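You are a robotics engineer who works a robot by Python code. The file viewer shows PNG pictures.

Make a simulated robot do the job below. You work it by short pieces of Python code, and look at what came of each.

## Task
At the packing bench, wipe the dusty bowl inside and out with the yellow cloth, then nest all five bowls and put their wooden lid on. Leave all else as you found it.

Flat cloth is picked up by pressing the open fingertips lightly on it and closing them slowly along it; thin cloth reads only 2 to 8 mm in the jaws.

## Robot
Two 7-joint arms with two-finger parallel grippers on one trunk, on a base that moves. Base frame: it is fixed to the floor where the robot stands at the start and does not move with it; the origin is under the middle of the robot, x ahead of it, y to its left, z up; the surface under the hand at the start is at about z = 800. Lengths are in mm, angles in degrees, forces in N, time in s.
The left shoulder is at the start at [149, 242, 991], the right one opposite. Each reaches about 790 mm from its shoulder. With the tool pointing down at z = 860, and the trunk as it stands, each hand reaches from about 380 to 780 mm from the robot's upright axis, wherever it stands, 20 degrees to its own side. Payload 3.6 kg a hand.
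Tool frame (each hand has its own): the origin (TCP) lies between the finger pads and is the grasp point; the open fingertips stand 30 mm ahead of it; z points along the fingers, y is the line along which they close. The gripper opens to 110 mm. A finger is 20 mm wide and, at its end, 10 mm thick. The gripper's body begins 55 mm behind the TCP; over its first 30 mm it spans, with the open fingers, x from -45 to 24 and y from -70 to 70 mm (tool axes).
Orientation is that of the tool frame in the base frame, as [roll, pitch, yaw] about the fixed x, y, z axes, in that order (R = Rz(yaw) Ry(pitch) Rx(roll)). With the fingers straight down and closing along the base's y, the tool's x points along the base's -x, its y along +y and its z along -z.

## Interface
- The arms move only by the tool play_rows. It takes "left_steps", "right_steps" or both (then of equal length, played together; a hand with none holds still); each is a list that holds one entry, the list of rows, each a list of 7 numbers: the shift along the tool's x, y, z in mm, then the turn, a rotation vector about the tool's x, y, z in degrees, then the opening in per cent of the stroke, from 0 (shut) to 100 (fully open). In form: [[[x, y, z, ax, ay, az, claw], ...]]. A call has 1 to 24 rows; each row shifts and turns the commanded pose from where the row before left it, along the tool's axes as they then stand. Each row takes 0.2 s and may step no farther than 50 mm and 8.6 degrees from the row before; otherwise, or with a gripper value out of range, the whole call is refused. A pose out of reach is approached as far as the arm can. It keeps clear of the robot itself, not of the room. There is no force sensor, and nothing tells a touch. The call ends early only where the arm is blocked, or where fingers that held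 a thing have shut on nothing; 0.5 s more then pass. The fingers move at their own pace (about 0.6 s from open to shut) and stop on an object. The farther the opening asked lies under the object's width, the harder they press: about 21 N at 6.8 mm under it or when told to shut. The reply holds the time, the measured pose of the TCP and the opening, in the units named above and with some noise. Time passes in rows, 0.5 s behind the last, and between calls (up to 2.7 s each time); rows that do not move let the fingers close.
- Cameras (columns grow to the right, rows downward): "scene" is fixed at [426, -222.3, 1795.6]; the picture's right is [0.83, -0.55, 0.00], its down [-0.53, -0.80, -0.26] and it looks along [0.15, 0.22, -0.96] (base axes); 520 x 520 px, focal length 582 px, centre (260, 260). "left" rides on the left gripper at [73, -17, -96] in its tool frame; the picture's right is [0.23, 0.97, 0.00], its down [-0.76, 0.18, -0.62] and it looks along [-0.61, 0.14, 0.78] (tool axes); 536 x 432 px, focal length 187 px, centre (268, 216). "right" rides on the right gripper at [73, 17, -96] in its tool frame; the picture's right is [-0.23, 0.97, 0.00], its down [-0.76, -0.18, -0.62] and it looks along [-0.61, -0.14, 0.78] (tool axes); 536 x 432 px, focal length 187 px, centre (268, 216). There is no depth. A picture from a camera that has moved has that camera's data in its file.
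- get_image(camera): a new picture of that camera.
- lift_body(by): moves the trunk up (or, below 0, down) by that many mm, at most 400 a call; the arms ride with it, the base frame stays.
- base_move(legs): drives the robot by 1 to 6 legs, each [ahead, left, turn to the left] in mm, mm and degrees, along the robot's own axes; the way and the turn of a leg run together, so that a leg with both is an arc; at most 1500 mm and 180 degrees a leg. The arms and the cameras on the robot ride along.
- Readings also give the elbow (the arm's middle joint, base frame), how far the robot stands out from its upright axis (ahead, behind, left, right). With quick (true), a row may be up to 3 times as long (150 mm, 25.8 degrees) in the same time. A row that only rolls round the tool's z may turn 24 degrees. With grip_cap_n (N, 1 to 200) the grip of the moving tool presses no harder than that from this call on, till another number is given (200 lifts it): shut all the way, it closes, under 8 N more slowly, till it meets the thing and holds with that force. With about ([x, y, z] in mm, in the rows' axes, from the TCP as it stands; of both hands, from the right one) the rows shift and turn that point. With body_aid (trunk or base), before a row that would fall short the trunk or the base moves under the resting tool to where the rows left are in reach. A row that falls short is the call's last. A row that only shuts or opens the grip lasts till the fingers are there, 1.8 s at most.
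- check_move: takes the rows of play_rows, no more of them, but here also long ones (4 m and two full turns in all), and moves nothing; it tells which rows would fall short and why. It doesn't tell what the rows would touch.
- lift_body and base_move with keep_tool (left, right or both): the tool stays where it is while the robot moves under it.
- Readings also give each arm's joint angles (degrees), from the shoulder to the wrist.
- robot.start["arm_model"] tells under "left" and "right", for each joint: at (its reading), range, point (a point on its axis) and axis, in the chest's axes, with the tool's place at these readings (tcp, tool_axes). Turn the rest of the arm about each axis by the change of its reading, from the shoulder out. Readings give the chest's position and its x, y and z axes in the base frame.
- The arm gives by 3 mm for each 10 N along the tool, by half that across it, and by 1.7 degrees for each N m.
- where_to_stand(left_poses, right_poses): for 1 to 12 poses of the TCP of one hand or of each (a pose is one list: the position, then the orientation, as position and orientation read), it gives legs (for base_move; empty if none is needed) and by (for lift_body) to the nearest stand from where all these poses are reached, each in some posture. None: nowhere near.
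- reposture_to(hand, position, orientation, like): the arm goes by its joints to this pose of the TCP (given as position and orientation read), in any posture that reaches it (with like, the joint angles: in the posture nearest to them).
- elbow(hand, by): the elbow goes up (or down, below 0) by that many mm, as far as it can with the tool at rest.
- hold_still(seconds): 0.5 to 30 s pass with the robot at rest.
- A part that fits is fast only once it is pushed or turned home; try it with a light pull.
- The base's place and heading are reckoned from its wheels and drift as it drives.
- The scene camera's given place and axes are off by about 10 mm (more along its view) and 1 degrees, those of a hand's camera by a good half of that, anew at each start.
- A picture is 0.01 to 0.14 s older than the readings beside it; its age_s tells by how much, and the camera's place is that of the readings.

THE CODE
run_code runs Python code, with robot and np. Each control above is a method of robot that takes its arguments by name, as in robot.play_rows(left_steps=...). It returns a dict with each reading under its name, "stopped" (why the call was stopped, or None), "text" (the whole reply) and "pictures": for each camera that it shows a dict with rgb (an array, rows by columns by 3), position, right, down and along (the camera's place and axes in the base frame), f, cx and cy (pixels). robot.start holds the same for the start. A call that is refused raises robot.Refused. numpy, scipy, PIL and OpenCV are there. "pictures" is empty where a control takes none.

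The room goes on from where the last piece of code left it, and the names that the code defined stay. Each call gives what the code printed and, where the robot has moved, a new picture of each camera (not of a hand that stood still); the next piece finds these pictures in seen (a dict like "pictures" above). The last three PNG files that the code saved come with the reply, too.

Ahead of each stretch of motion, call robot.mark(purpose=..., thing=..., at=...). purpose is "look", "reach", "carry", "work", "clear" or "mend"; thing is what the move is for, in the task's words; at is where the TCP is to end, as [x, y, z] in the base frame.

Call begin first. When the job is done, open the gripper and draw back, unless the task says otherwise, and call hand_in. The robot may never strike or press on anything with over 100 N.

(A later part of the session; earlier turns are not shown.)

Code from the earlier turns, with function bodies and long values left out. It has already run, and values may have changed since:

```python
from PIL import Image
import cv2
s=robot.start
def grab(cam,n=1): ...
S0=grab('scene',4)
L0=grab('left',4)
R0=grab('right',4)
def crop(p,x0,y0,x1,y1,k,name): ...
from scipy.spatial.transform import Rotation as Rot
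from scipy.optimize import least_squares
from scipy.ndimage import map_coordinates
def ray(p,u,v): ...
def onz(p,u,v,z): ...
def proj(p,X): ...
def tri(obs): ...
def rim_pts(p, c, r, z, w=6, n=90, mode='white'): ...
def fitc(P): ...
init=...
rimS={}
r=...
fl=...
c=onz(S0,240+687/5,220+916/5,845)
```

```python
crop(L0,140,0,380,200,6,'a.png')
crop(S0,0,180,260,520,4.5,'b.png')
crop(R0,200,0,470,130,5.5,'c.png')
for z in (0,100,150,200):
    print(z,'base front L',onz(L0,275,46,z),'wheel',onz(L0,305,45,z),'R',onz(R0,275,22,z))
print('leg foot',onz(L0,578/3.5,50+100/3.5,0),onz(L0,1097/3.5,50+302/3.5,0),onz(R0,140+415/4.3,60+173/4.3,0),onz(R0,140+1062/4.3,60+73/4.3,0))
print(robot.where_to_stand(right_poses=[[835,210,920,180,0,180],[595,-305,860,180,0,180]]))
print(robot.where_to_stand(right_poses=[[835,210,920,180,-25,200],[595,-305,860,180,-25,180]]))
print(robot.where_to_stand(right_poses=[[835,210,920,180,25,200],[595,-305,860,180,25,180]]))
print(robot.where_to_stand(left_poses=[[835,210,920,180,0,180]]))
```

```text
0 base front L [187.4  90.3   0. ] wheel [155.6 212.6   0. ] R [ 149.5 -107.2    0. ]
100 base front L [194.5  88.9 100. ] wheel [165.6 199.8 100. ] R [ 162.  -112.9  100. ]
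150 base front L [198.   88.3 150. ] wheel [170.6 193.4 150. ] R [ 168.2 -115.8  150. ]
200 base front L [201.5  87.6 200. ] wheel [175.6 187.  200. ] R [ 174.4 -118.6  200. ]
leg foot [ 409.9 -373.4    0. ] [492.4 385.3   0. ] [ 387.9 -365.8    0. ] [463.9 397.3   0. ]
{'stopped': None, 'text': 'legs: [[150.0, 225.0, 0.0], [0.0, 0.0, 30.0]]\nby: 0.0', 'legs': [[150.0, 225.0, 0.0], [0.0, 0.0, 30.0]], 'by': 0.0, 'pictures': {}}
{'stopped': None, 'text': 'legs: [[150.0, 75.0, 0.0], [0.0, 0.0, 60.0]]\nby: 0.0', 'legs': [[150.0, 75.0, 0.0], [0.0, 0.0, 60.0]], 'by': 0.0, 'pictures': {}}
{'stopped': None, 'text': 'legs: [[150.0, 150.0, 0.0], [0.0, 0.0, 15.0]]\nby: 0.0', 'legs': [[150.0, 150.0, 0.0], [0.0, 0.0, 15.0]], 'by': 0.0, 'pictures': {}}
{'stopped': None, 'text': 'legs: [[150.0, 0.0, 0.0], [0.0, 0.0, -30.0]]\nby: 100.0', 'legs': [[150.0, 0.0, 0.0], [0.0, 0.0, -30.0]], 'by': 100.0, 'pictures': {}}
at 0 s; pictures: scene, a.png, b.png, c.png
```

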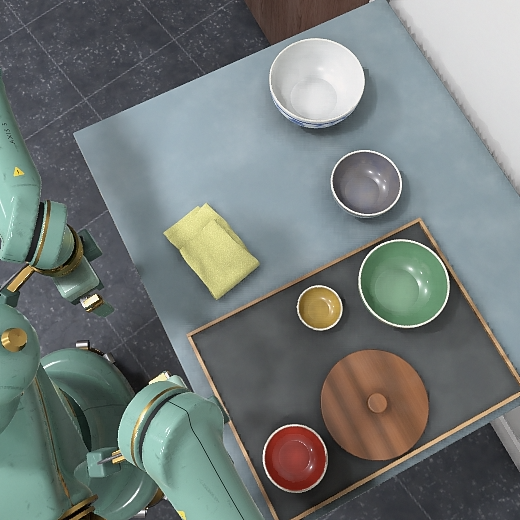

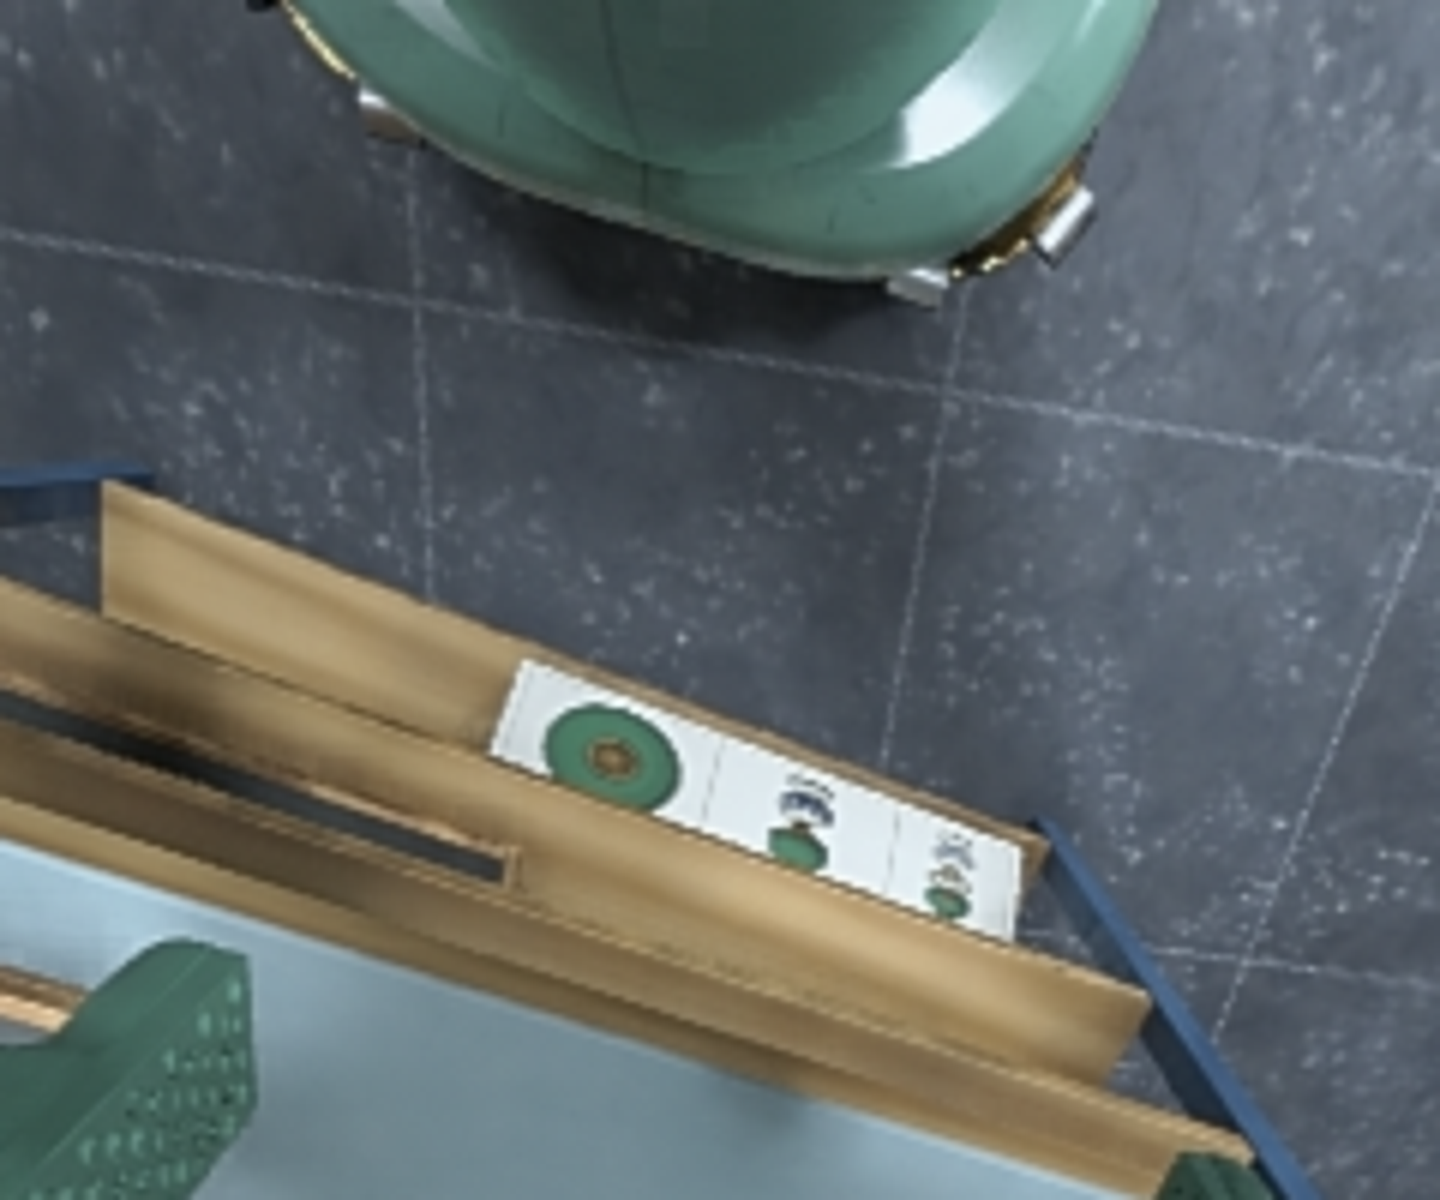

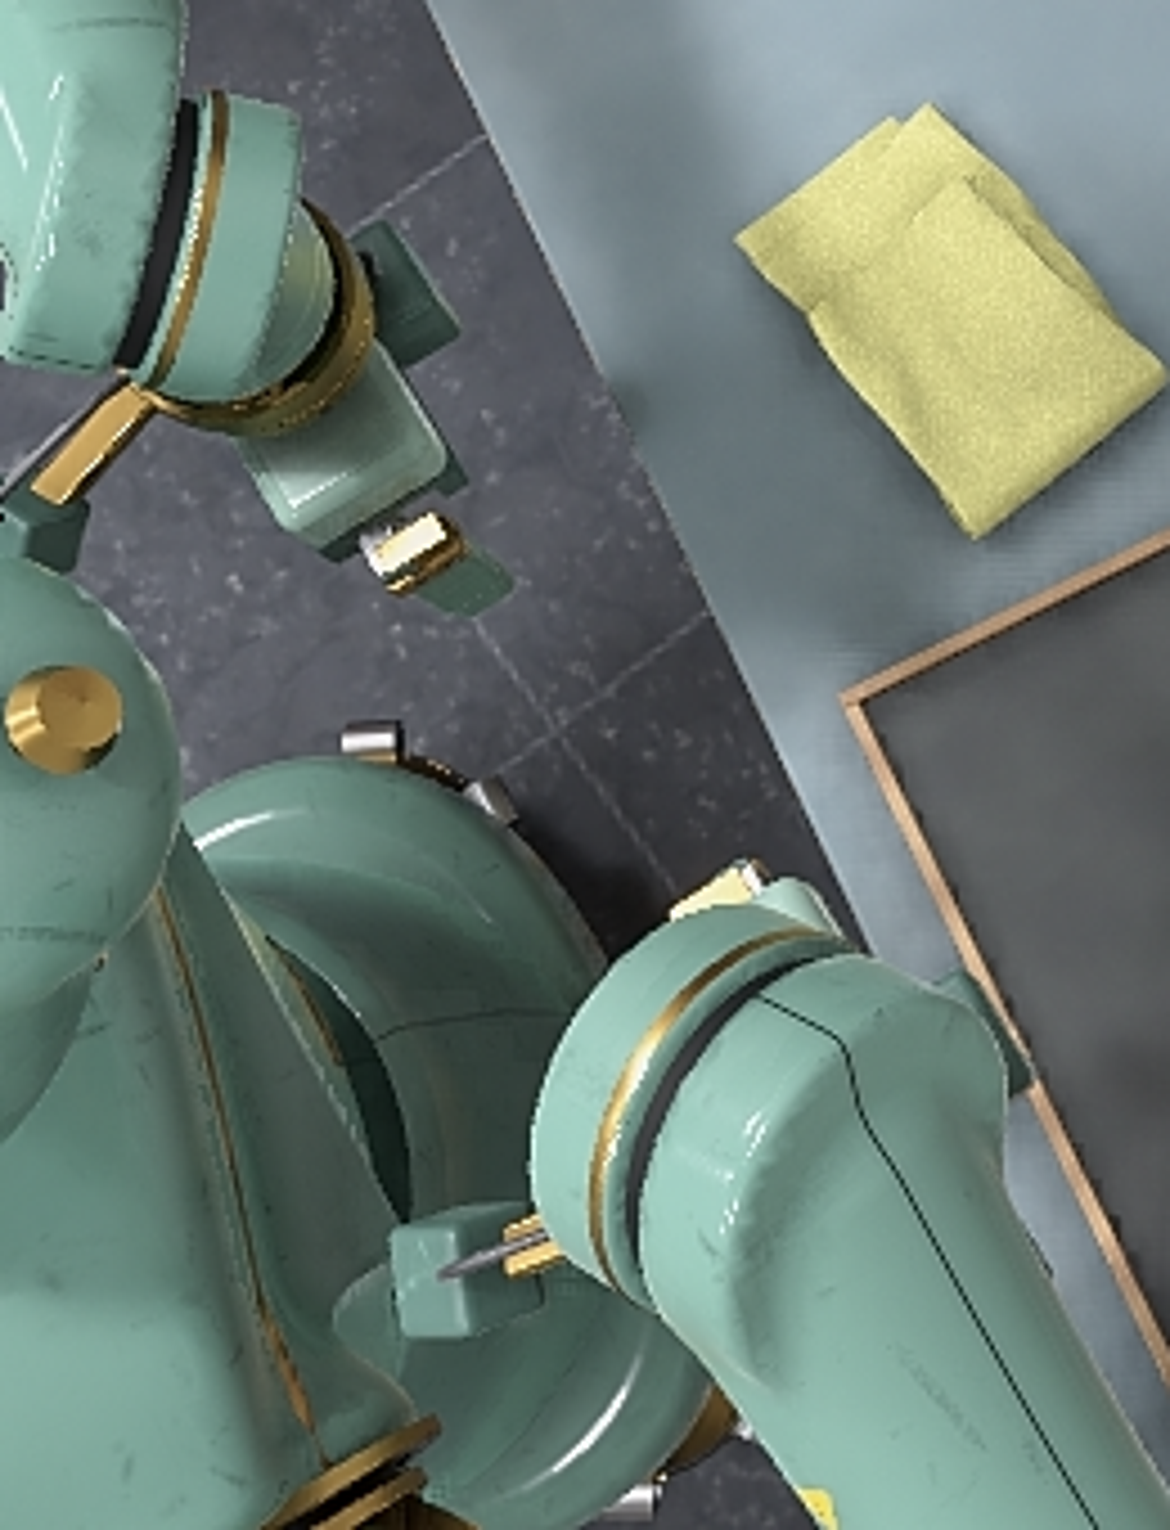

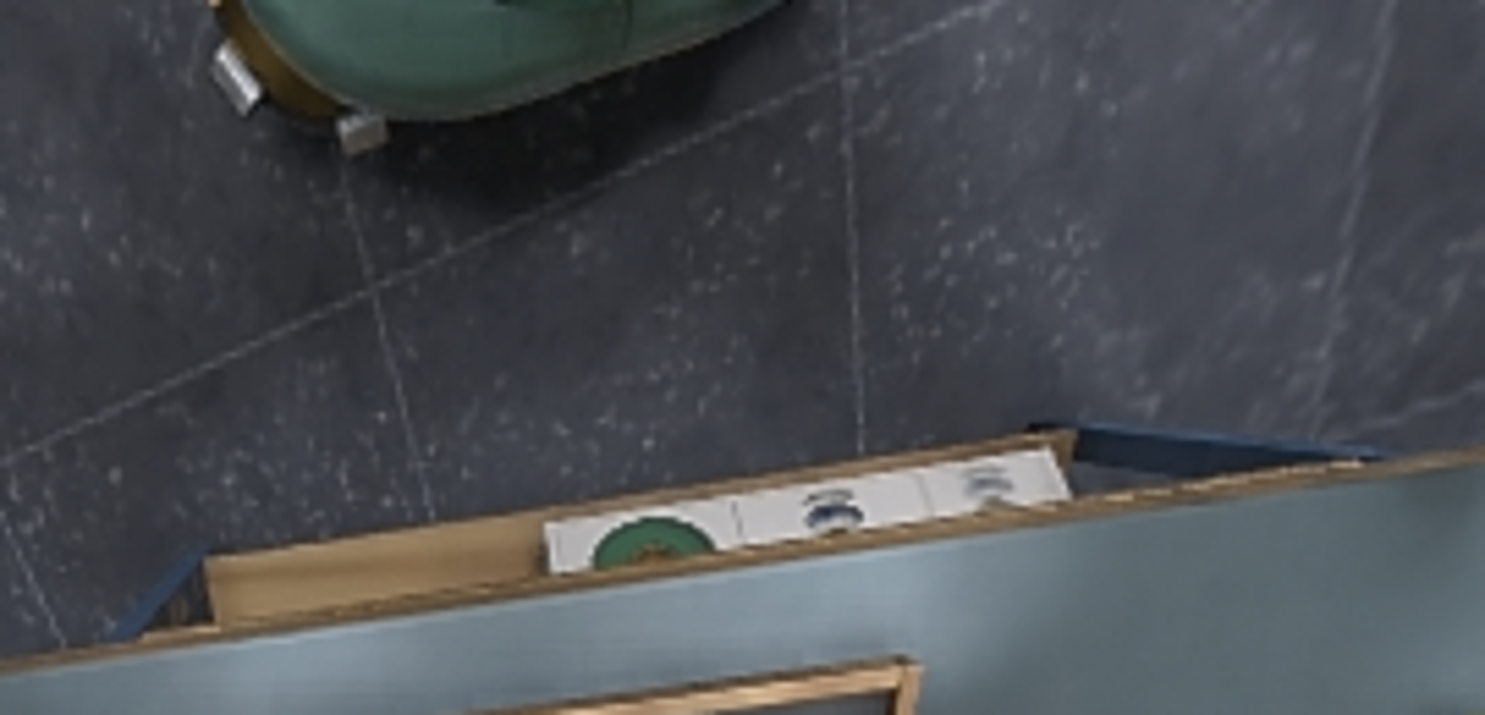

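```python
AM=robot.start['arm_model']
def rotm(a,th):
    K=np.array([[0,-a[2],a[1]],[a[2],0,-a[0]],[-a[1],a[0],0]])
    return np.eye(3)+np.sin(th)*K+(1-np.cos(th))*K@K
ARM={h:dict(at=np.array(m['at']),lo=np.array(m['range'])[:,0],hi=np.array(m['range'])[:,1],P=np.array(m['point']),A=np.array(m['axis'])/np.linalg.norm(m['axis'],axis=1)[:,None],tcp=np.array(m['tcp']),R=Rot.from_matrix(np.array(m['tool_axes']).T).as_matrix()) for h,m in AM.items()}
def T(R,p):
    M=np.eye(4);M[:3,:3]=R;M[:3,3]=p;return M
def chestT(r): return T(Rot.from_matrix(np.array(r['chest axes']).T).as_matrix(),r['chest position'])
def poseT(r,h): return T(Rot.from_euler('xyz',r[h+'_orientation'],degrees=True).as_matrix(),r[h+'_position'])
def fk(h,q,C):
    m=ARM[h];R=C[:3,:3].copy();t=C[:3,3].copy();Ps=[];As=[]
    for i in range(7):
        Ps.append(R@m['P'][i]+t);As.append(R@m['A'][i])
        Ri=rotm(m['A'][i],np.radians(q[i]-m['at'][i]))
        t=t+R@(m['P'][i]-Ri@m['P'][i]);R=R@Ri
    return T(R@m['R'],R@m['tcp']+t),np.array(Ps),np.array(As)
C0=chestT(s)
for h in ('left','right'):
    M,Ps,As=fk(h,s[h+'_joint angles'],C0)
    print(h,M[:3,3],s[h+'_position']);print(Ps);print(np.round(As,2).tolist())
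    Mi=np.linalg.inv(M);print('in tool',(Ps@Mi[:3,:3].T+Mi[:3,3])[4:])
    print('angles between',[round(np.degrees(np.arccos(As[i]@As[i+1])),1) for i in range(6)])
    print(np.linalg.norm(Ps[3]-Ps[1]),np.linalg.norm(Ps[5]-Ps[3]))
    M,Ps,As=fk(h,[0,0,0,0,0,0,0],np.eye(4));print('zero',M,Ps)
import time
import importlib
for m in ('matplotlib','numba','torch','jax'):
    print(m,importlib.util.find_spec(m) is not None)
```

```text
left [335.1  93.2 969.3] [336.3, 92.9, 968.3]
[[ 149.   173.5  991.6]
 [ 149.   241.6  991.6]
 [ 207.3  290.7 1045.8]
 [ 354.9  380.7 1182.5]
 [ 362.9  284.5 1188.2]
 [ 335.    92.8 1159.2]
 [ 335.    93.  1104.3]]
[[0.0, -1.0, 0.0], [-0.68, 0.0, 0.73], [-0.62, -0.53, -0.58], [0.68, 0.01, -0.74], [0.14, 0.98, 0.15], [-0.68, 0.53, 0.5], [-0.0, -0.0, 1.0]]
in tool [[ -28.   191.7 -218.6]
 [   0.1   -0.  -190. ]
 [   0.     0.  -135. ]]
angles between [np.float64(90.0), np.float64(90.0), np.float64(90.0), np.float64(90.0), np.float64(60.0), np.float64(60.0)]
313.3161183437219 289.47654554977555
zero [[  -1.    -0.     0.    19.8]
 [  -0.     1.     0.   241.7]
 [  -0.     0.    -1.  -789.8]
 [   0.     0.     0.     1. ]] [[  19.3  173.7    0.1]
 [  19.3  241.8    0.1]
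 [  19.4  241.8  -93.4]
 [  48.7  241.8 -311.8]
 [  19.6  241.8 -404. ]
 [  19.7  241.7 -599.9]
 [  19.7  241.7 -654.8]]
right [ 365.4 -188.8 1065.3] [367.0, -189.7, 1065.3]
[[ 149.  -173.8  991.6]
 [ 149.  -241.9  991.6]
 [ 201.4 -310.  1028.5]
 [ 335.1 -449.9 1133.8]
 [ 358.3 -371.9 1186.1]
 [ 365.3 -188.8 1255.3]
 [ 365.3 -188.8 1200.2]]
[[0.0, -1.0, 0.0], [0.58, 0.0, -0.82], [0.56, -0.73, 0.39], [-0.73, -0.22, 0.64], [0.04, 0.93, 0.35], [-0.45, 0.74, -0.5], [0.0, 0.0, -1.0]]
in tool [[   7.  -183.1 -120.9]
 [  -0.    -0.  -190. ]
 [   0.    -0.  -134.9]]
angles between [np.float64(90.0), np.float64(90.0), np.float64(90.0), np.float64(90.0), np.float64(60.0), np.float64(60.0)]
313.30197958075155 289.5286341624952
zero [[  -1.    -0.     0.    19.9]
 [  -0.     1.     0.  -241.5]
 [  -0.     0.    -1.  -789.9]
 [   0.     0.     0.     1. ]] [[  19.3 -173.6    0.1]
 [  19.3 -241.7    0.1]
 [  19.4 -241.7  -93.4]
 [  48.7 -241.7 -311.8]
 [  19.6 -241.7 -404. ]
 [  19.7 -241.6 -599.9]
 [  19.8 -241.6 -655. ]]
matplotlib False
numba False
torch False
jax False
at 0 s; pictures: none, as the robot has not moved
```

```python
def cropg(p,x0,y0,x1,y1,k,name,step=10,pts=None,lines=None,gain=1.0):
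    im=p['rgb'] if isinstance(p,dict) else p
    im=np.clip(im.astype(float)*gain,0,255).astype(np.uint8)
    I=np.array(Image.fromarray(im[y0:y1,x0:x1]).resize((int((x1-x0)*k),int((y1-y0)*k)),Image.BICUBIC))
    if step:
        for x in range((x0//step+1)*step,x1,step):
            cv2.line(I,(int((x-x0)*k),0),(int((x-x0)*k),8),(255,255,0),1);cv2.putText(I,str(x),(int((x-x0)*k)-12,20),0,0.4,(255,255,0),1)
        for y in range((y0//step+1)*step,y1,step):
            cv2.line(I,(0,int((y-y0)*k)),(8,int((y-y0)*k)),(255,255,0),1);cv2.putText(I,str(y),(10,int((y-y0)*k)+4),0,0.4,(255,255,0),1)
    if pts is not None:
        for u,v in pts:
            if abs(u)<3000 and abs(v)<3000: cv2.circle(I,(int((u-x0)*k),int((v-y0)*k)),2,(255,0,255),-1)
    if name: Image.fromarray(I).save(name)
    return I
cropg(L0,10,140,210,290,7,'a.png',gain=1.5);cropg(L0,300,180,480,370,7,'b.png',gain=1.5);cropg(R0,340,130,536,270,7,'c.png',gain=1.6)
for h,p in (('left',L0),('right',R0)):
    M=poseT(s,h)
    for P in ([10,-55,30],[-10,-55,30],[10,-65,30],[10,55,30],[-10,55,30],[10,65,30],[24,-50,-55],[24,50,-55]):
        print(h,P,proj(p,M[:3,:3]@P+M[:3,3]))
    Mi=np.linalg.inv(M)
    print(Mi[:3,:3]@p['position']+Mi[:3,3],[np.round(Mi[:3,:3]@p[k],4).tolist() for k in ('right','down','along')])
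print(robot.get_image(camera='left').keys())
```

```text
left [10, -55, 30] [194.9 163.8]
left [-10, -55, 30] [195.1 187.9]
left [10, -65, 30] [180.2 160.7]
left [10, 55, 30] [337.5 194. ]
left [-10, 55, 30] [326.9 213.4]
left [10, 65, 30] [348.9 196.5]
left [24, -50, -55] [128.3 236.1]
left [24, 50, -55] [406.1 277.7]
[ 74.1 -17.2 -96.7] [[0.2296, 0.9732, -0.0028], [-0.761, 0.1776, -0.624], [-0.6067, 0.1455, 0.7814]]
right [10, -55, 30] [196.6 195.1]
right [-10, -55, 30] [207.5 214.8]
right [10, -65, 30] [184.9 197.5]
right [10, 55, 30] [342.1 164.4]
right [-10, 55, 30] [341.8 188.8]
right [10, 65, 30] [357.1 161.2]
right [24, -50, -55] [123.7 283. ]
right [24, 50, -55] [414.6 240.1]
[ 73.   16.6 -94. ] [[-0.2269, 0.9739, -0.0009], [-0.7626, -0.1782, -0.6218], [-0.6058, -0.1405, 0.7831]]
dict_keys(['stopped', 'text', 'taken', 'pictures'])
at 0 s; pictures: a.png, b.png, c.png
```

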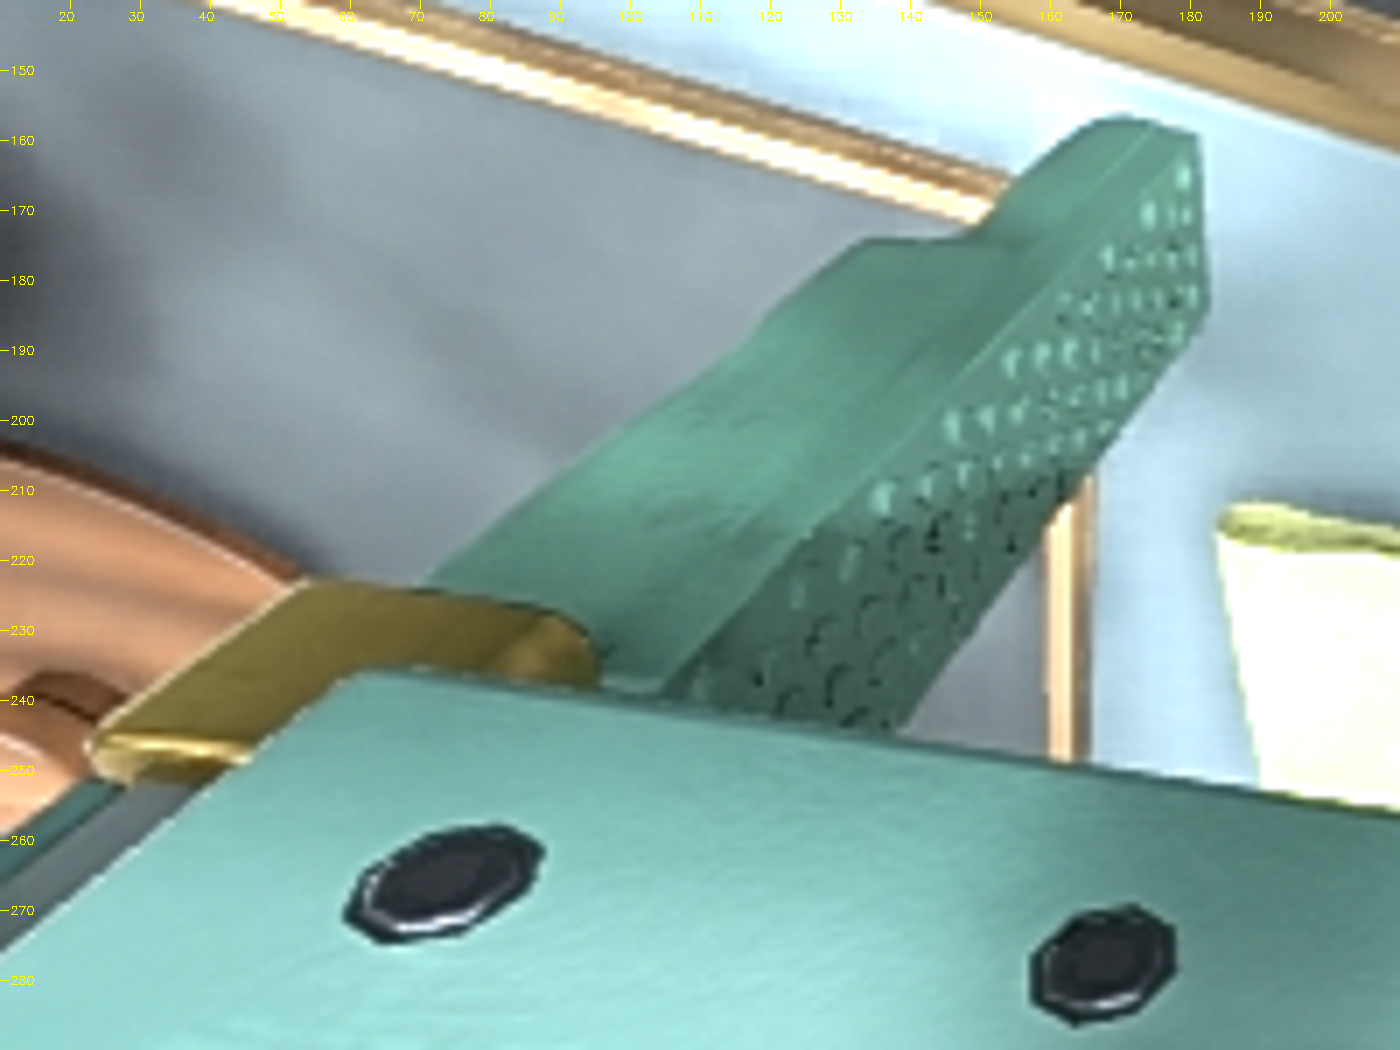

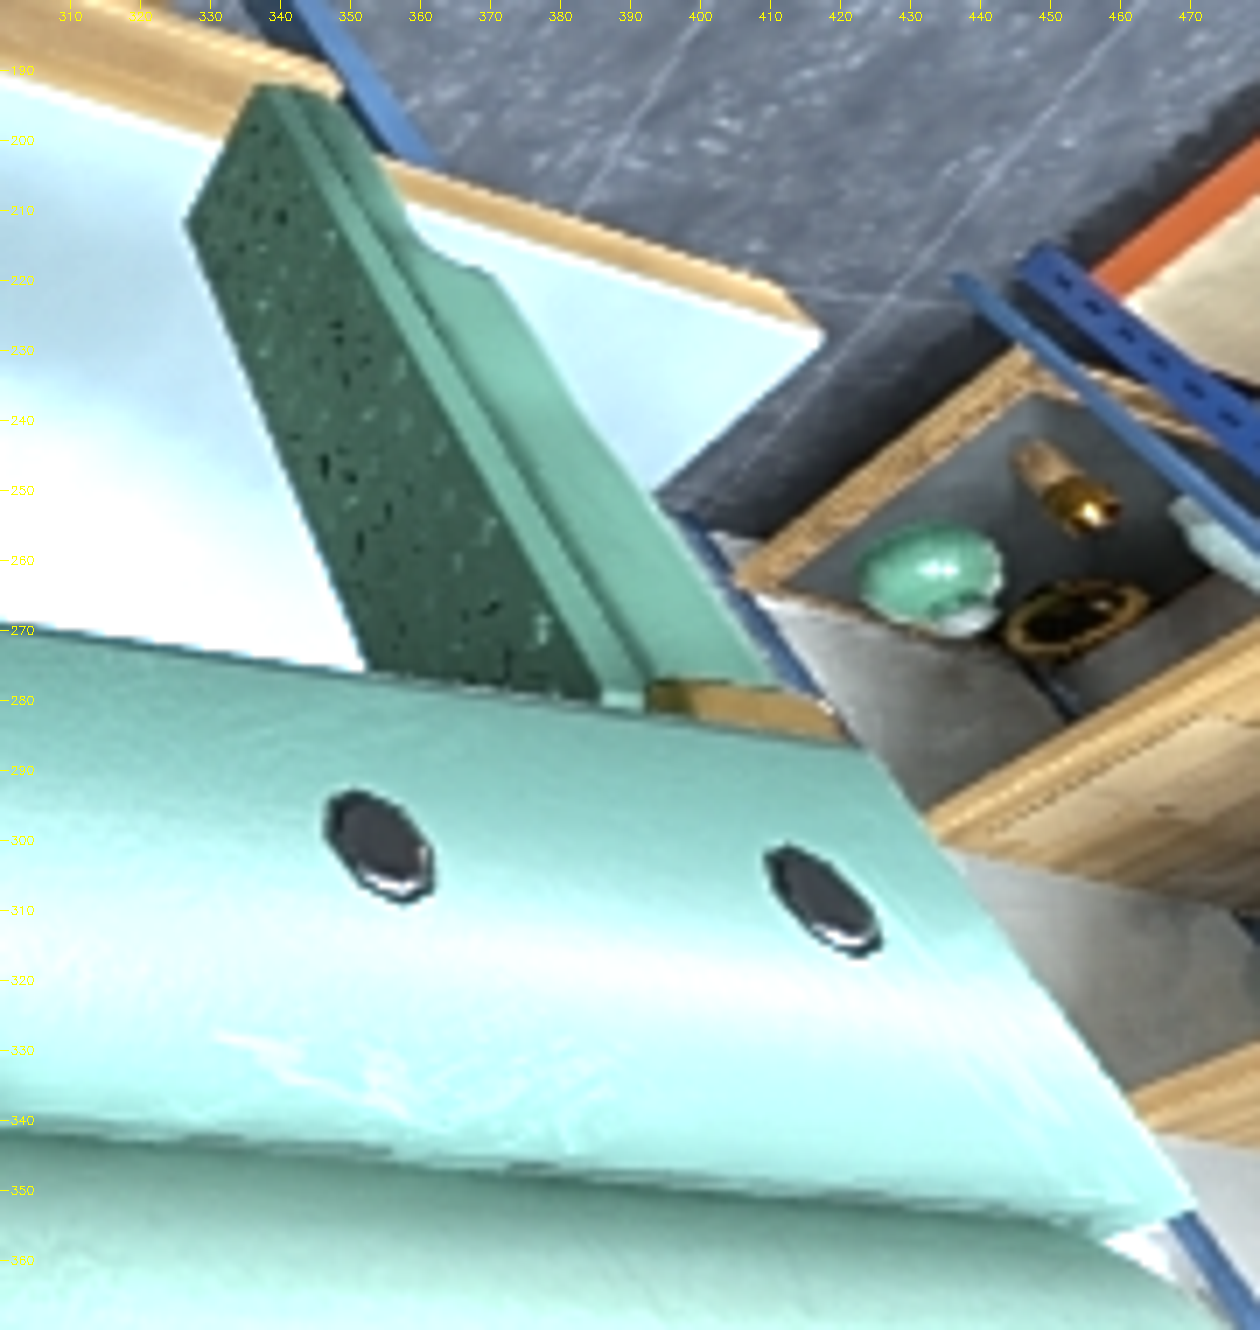

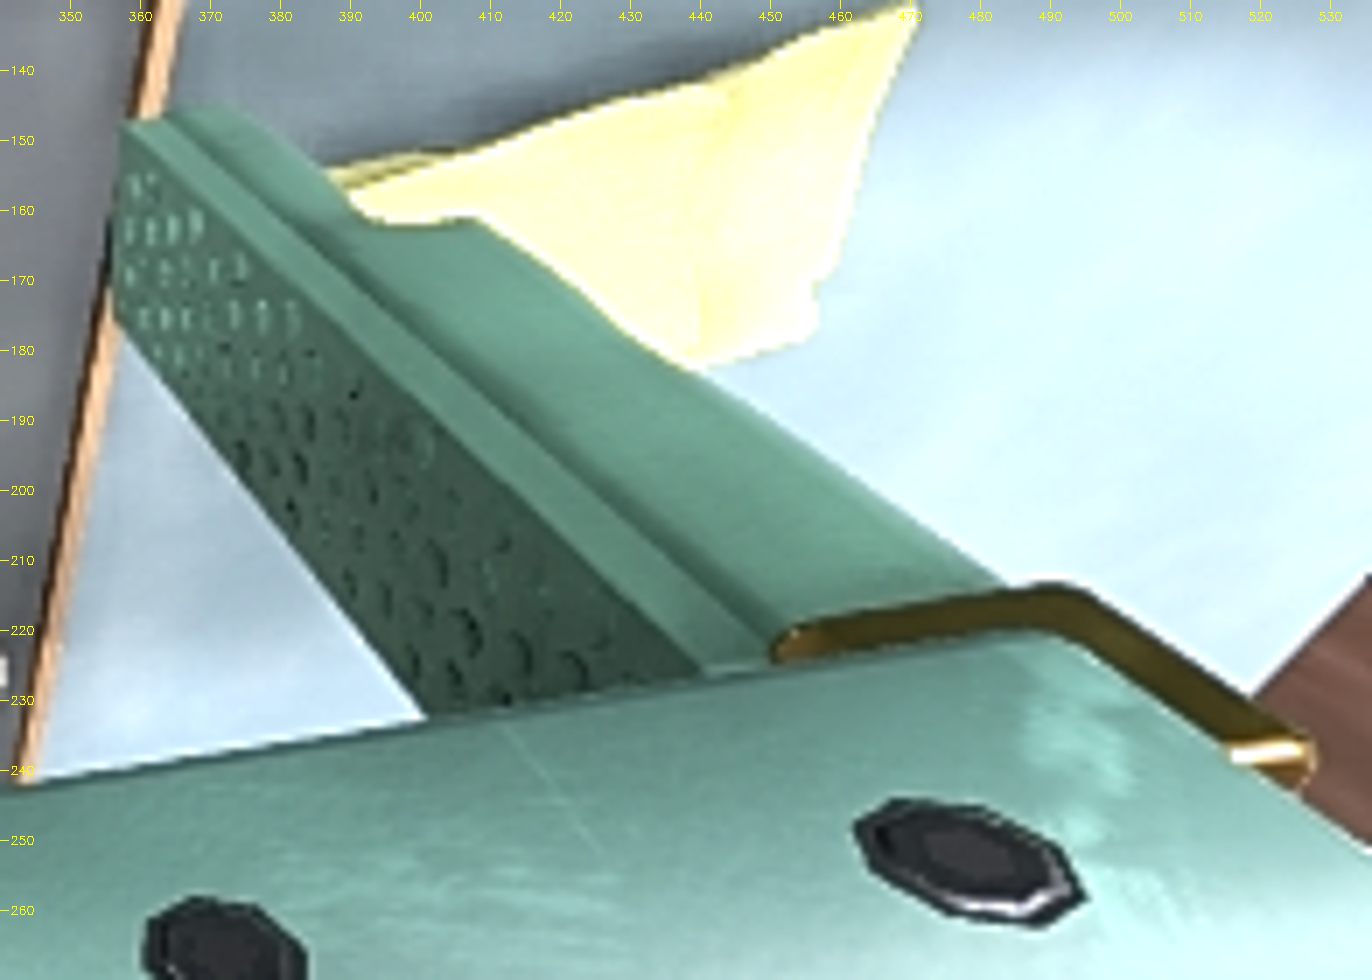

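```python
cropg(R0,40,170,230,360,7,'a.png',gain=1.7)
def nomcam(h):
    sg=-1 if h=='left' else 1
    R=np.array([[-sg*0.2275,0.9738,0],[-0.762,-sg*0.178,-0.6228],[-0.6064,-sg*0.1417,0.7824]]).T
    return T(Rot.from_matrix(R).as_matrix(),[73.3,sg*17,-95.7])
def dT(x): return T(Rot.from_rotvec(np.radians(x[3:6])).as_matrix(),x[:3])
def pc(Tc,X,f,cx,cy):
    d=(np.asarray(X,float)-Tc[:3,3])@Tc[:3,:3]
    return np.stack([cx+f*d[...,0]/d[...,2],cy+f*d[...,1]/d[...,2]],-1)
for h in ('left','right'):
    ps=[robot.get_image(camera=h)['pictures'][h] for _ in range(4)]
    for p in ps: print(h,np.round(p['position'],2).tolist(),np.round(p['along'],4).tolist())
cropg(L0,0,0,536,432,3,'b.png',step=20,gain=1.4);cropg(R0,0,0,536,432,3,'c.png',step=20,gain=1.4)
```

```text
left [262.2, 76.0, 1065.0] [0.607, 0.1431, -0.7817]
left [262.2, 76.0, 1065.0] [0.607, 0.1431, -0.7817]
left [262.2, 76.0, 1065.0] [0.607, 0.1431, -0.7817]
left [262.2, 76.0, 1065.0] [0.607, 0.1431, -0.7817]
right [294.0, -173.1, 1159.3] [0.6058, -0.1405, -0.7831]
right [294.0, -173.1, 1159.3] [0.6058, -0.1405, -0.7831]
right [294.0, -173.1, 1159.3] [0.6058, -0.1405, -0.7831]
right [294.0, -173.1, 1159.3] [0.6058, -0.1405, -0.7831]
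at 0 s; pictures: a.png, b.png, c.png
```

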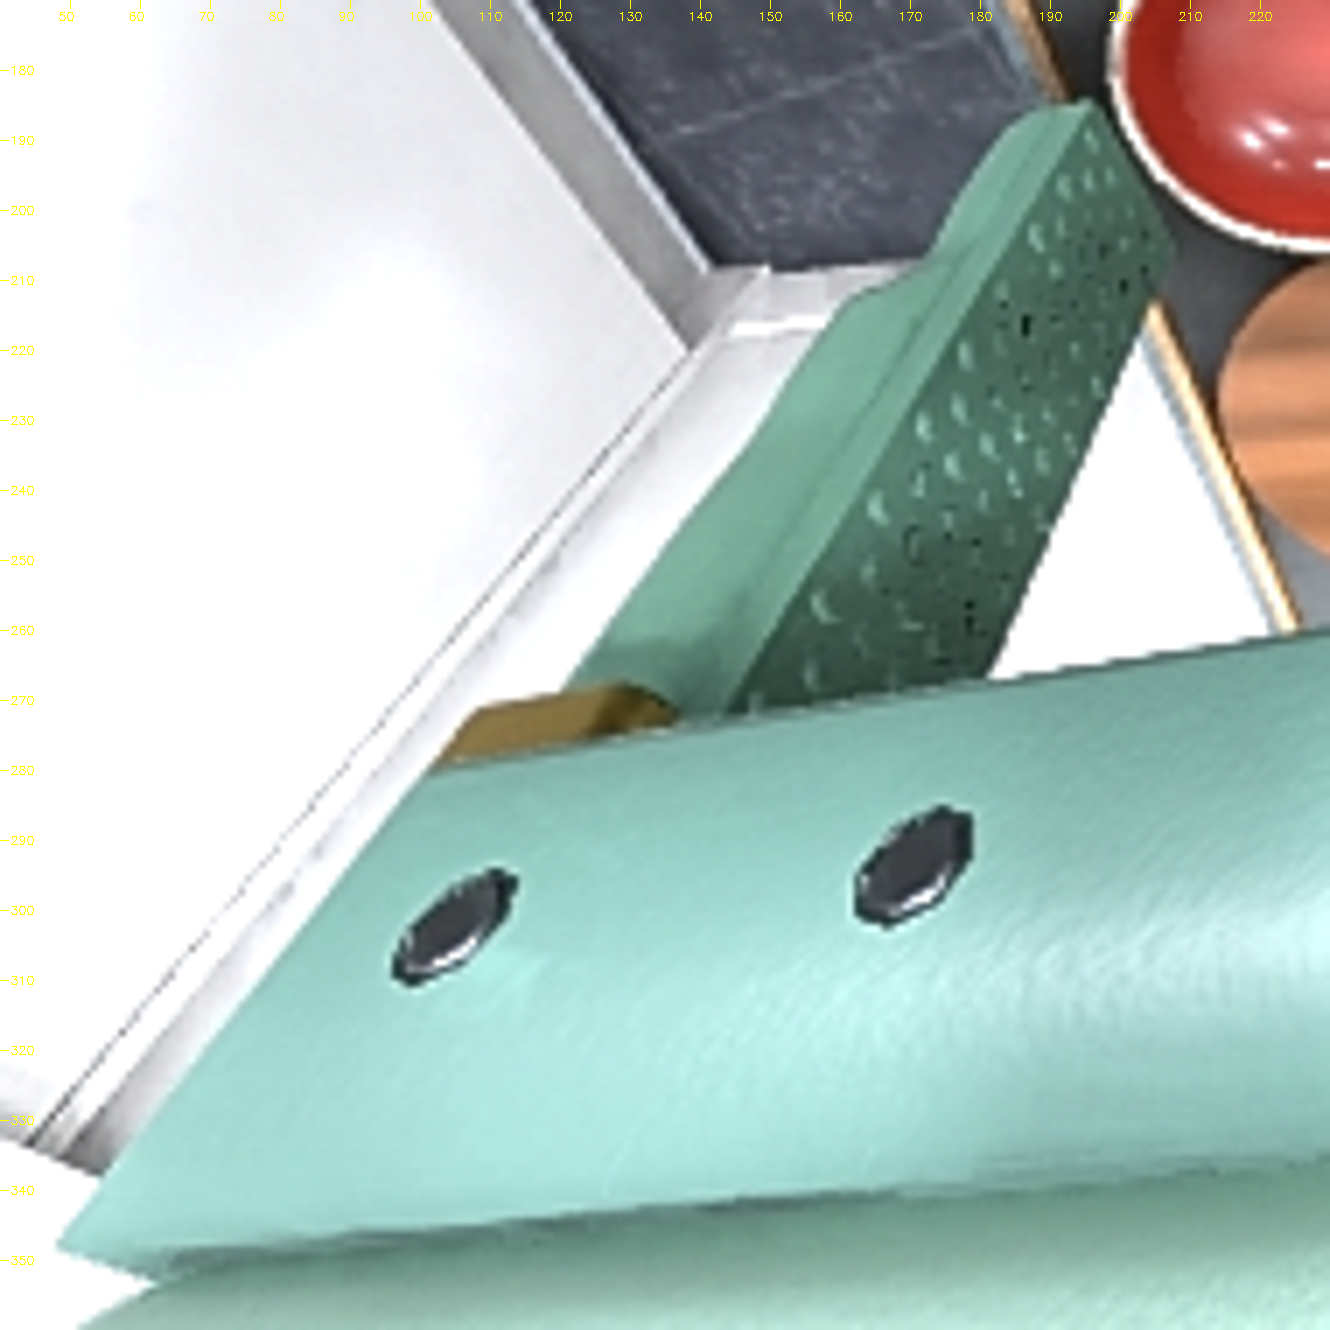

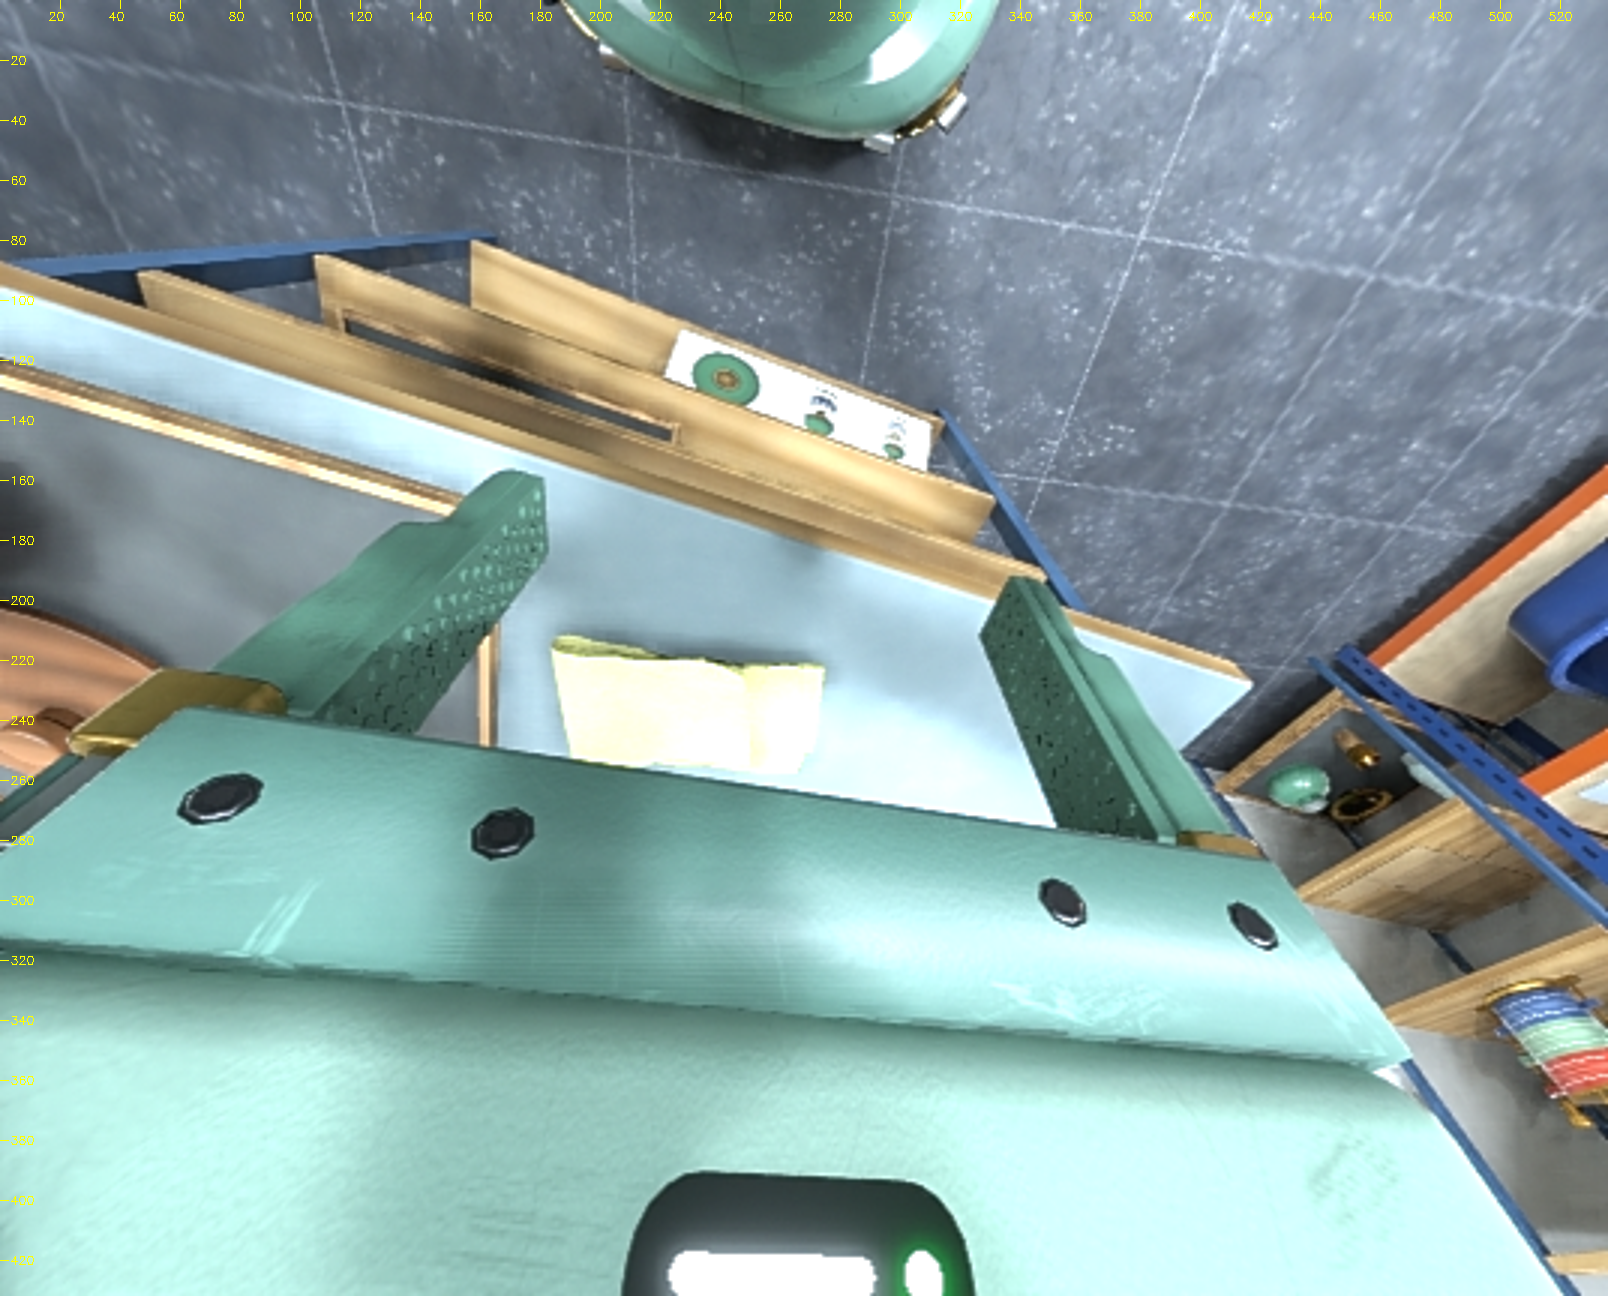

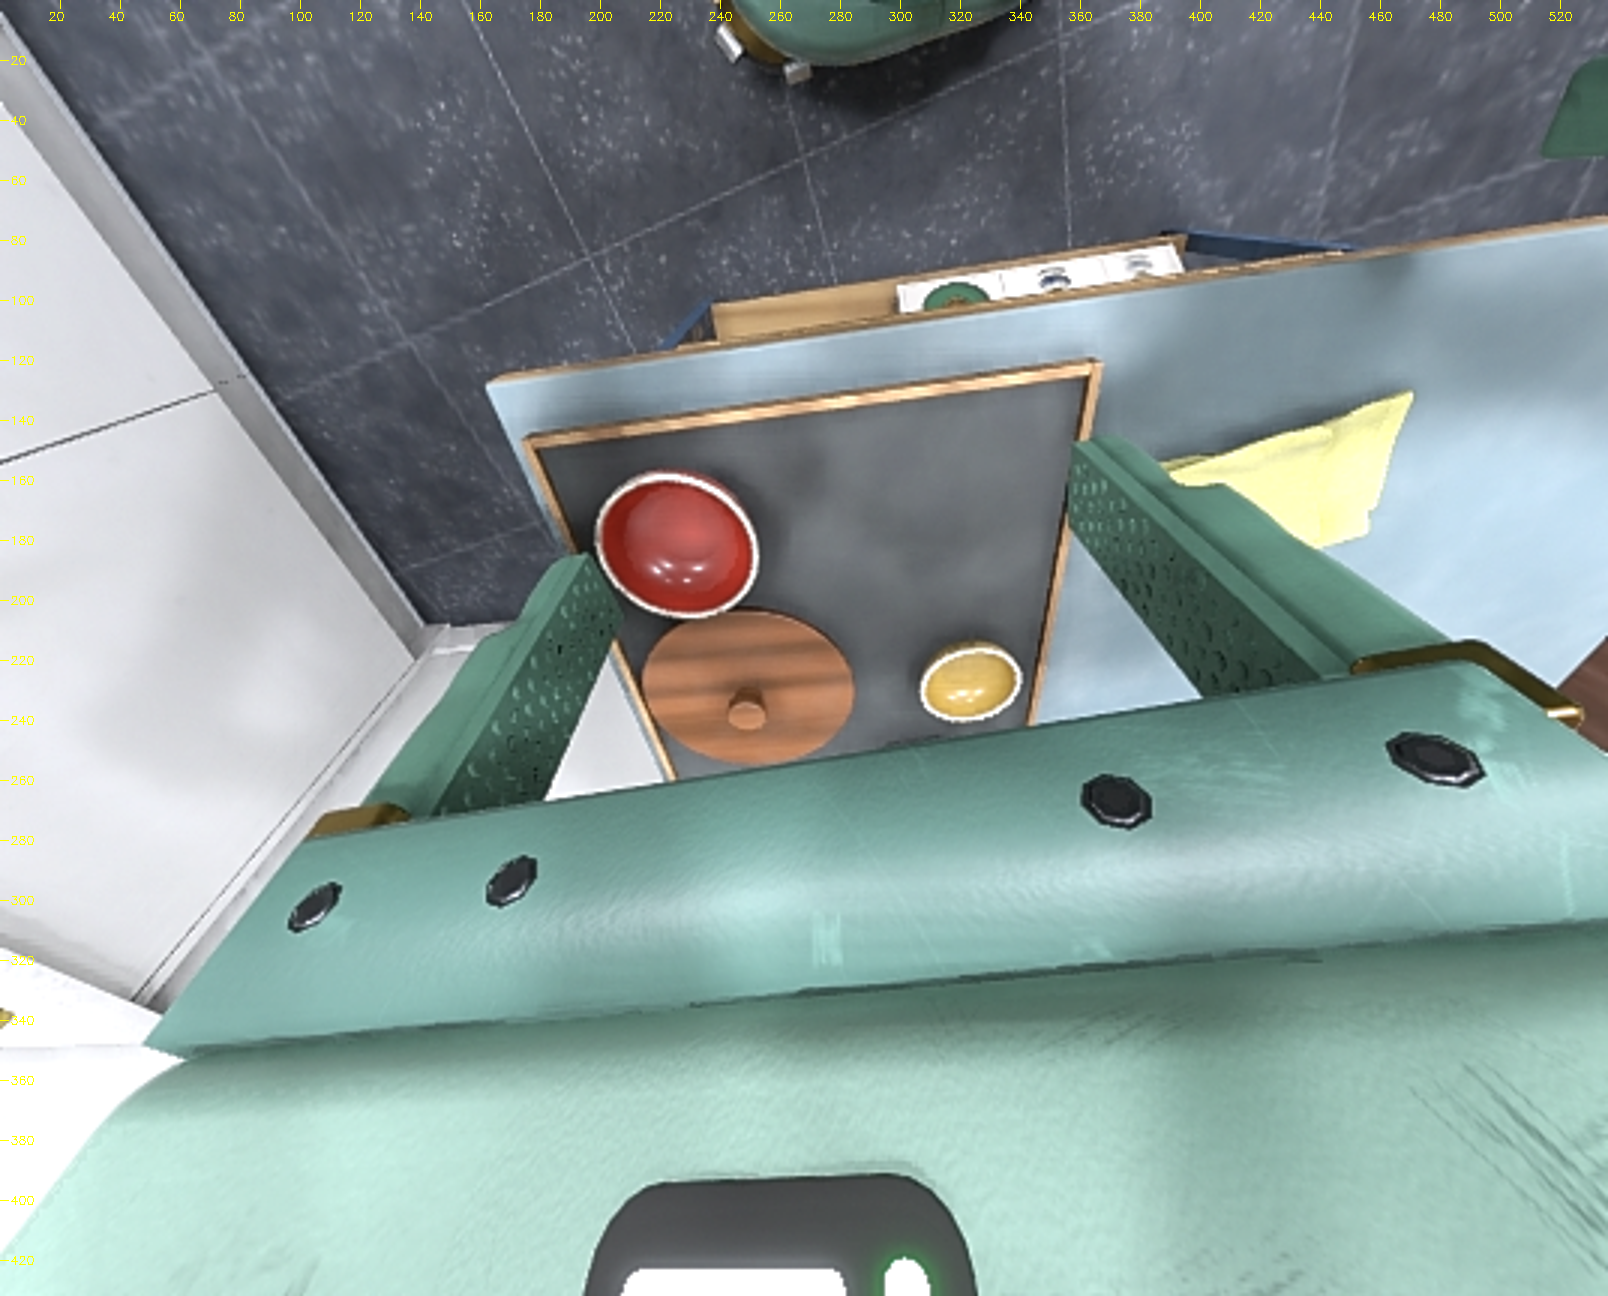

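```python
FF={'left':dict(pts=[((1,-1),(181.2,159)),((-1,-1),(182.9,186)),((1,1),(336.8,192)),((-1,1),(326.4,211.5))],
   lines=[((1,-1),(104,239)),((-1,-1),(138,244)),((1,1),(385.5,279)),((-1,1),(352,275))],
   screws=[(73.6,266.2),(167.4,277.7),(354.1,300.8),(417.6,308.5)],corn=[(61,235.8),(423.3,286.6)]),
    'right':dict(pts=[((1,1),(357.3,147.2)),((-1,1),(356,175.5)),((1,-1),(195.7,184)),((-1,-1),(208,205.5))],
   lines=[((1,1),(441,225)),((-1,1),(401,232)),((1,-1),(143.5,271.5)),((-1,-1),(181.3,266.5))],
   screws=[(104.9,302.4),(170.5,293.8),(372.1,266.9),(478.4,253.1)],corn=[(101,280.3),(491,219.5)])}
def finger_res(h,Tc,w,zt,scr,corn,f=186.7):
    r=[]
    for (a,b),uv in FF[h]['pts']: r+=list((pc(Tc,[a*w,b*55,zt],f,268,216)-uv)/0.6)
    for (a,b),uv in FF[h]['lines']:
        p0=pc(Tc,[a*w,b*55,30],f,268,216);p1=pc(Tc,[a*w,b*55,-40],f,268,216);d=(p1-p0)/np.linalg.norm(p1-p0)
        e=np.array(uv)-p0;r.append((e[0]*d[1]-e[1]*d[0])/0.8)
    for y,uv in zip((-scr[2],-scr[3],scr[3],scr[2]),FF[h]['screws']): r+=list((pc(Tc,[scr[0],y,scr[1]],f,268,216)-uv)/0.6)
    for y,uv in zip((-corn[2],corn[2]),FF[h]['corn']): r+=list((pc(Tc,[corn[0],y,corn[1]],f,268,216)-uv)/1.5)
    return r
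def f(x,sz):
    r=[]
    for i,h in enumerate(('left','right')):
        r+=finger_res(h,nomcam(h)@dT(x[6*i:6*i+6]),x[12],x[13],x[14:18],x[18:21])
        r+=list(x[6*i:6*i+6]/[4,4,8,.5,.5,.5])
    r+=[(x[12]-10)/1,(x[13]-30)/sz]
    return np.array(r)
for sz in (0.1,20):
    o=least_squares(f,np.r_[np.zeros(12),10,30,24,-62,50,25,24,-55,57],args=(sz,))
    print(np.round(o.x,2).tolist(),o.cost);print(o.fun)
```

```text
[5.66, 1.81, 10.22, 0.5, -0.26, 0.31, -3.47, 4.53, 14.49, -0.62, -0.47, 0.31, 9.67, 30.0, 23.08, -62.5, 44.98, 24.69, 21.63, -53.33, 55.18] 11.988043450654859
[-0.3  0.6 -0.4 -1.6  0.2 -0.6 -0.4  1.2  0.5 -0.9 -1.   0.2  0.1  0.1  0.1  0.2 -0.1 -0.  -0.3  0.2  0.1 -0.3  0.1  0.2  1.4  0.5  1.3  1.  -0.5  0.6  0.4
  0.4 -0.2 -0.7  0.6  0.2 -0.2  0.1  0.8  0.4  0.3 -0.4 -0.3  0.1  0.1 -0.1  0.3  0.1  0.  -0.4  0.  -0.1  0.1  0.2 -0.9  1.1  1.8 -1.2 -0.9  0.6 -0.3 -0. ]
[5.66, 2.3, 9.59, 0.5, -0.27, 0.31, -3.47, 5.02, 13.86, -0.63, -0.47, 0.31, 9.67, 29.19, 23.09, -63.3, 44.98, 24.69, 21.64, -54.13, 55.18] 11.965575351849427
[-0.3  0.6 -0.4 -1.6  0.2 -0.6 -0.4  1.2  0.5 -0.9 -0.9  0.2  0.1  0.1  0.1  0.2 -0.1 -0.  -0.3  0.2  0.1 -0.3  0.1  0.2  1.4  0.6  1.2  1.  -0.5  0.6  0.4
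  0.4 -0.2 -0.7  0.6  0.2 -0.2  0.1  0.8  0.4  0.3 -0.4 -0.3  0.1  0.1 -0.1  0.3  0.1  0.  -0.4  0.  -0.1  0.1  0.2 -0.9  1.3  1.7 -1.3 -0.9  0.6 -0.3 -0. ]
at 0 s; pictures: none, as the robot has not moved
```

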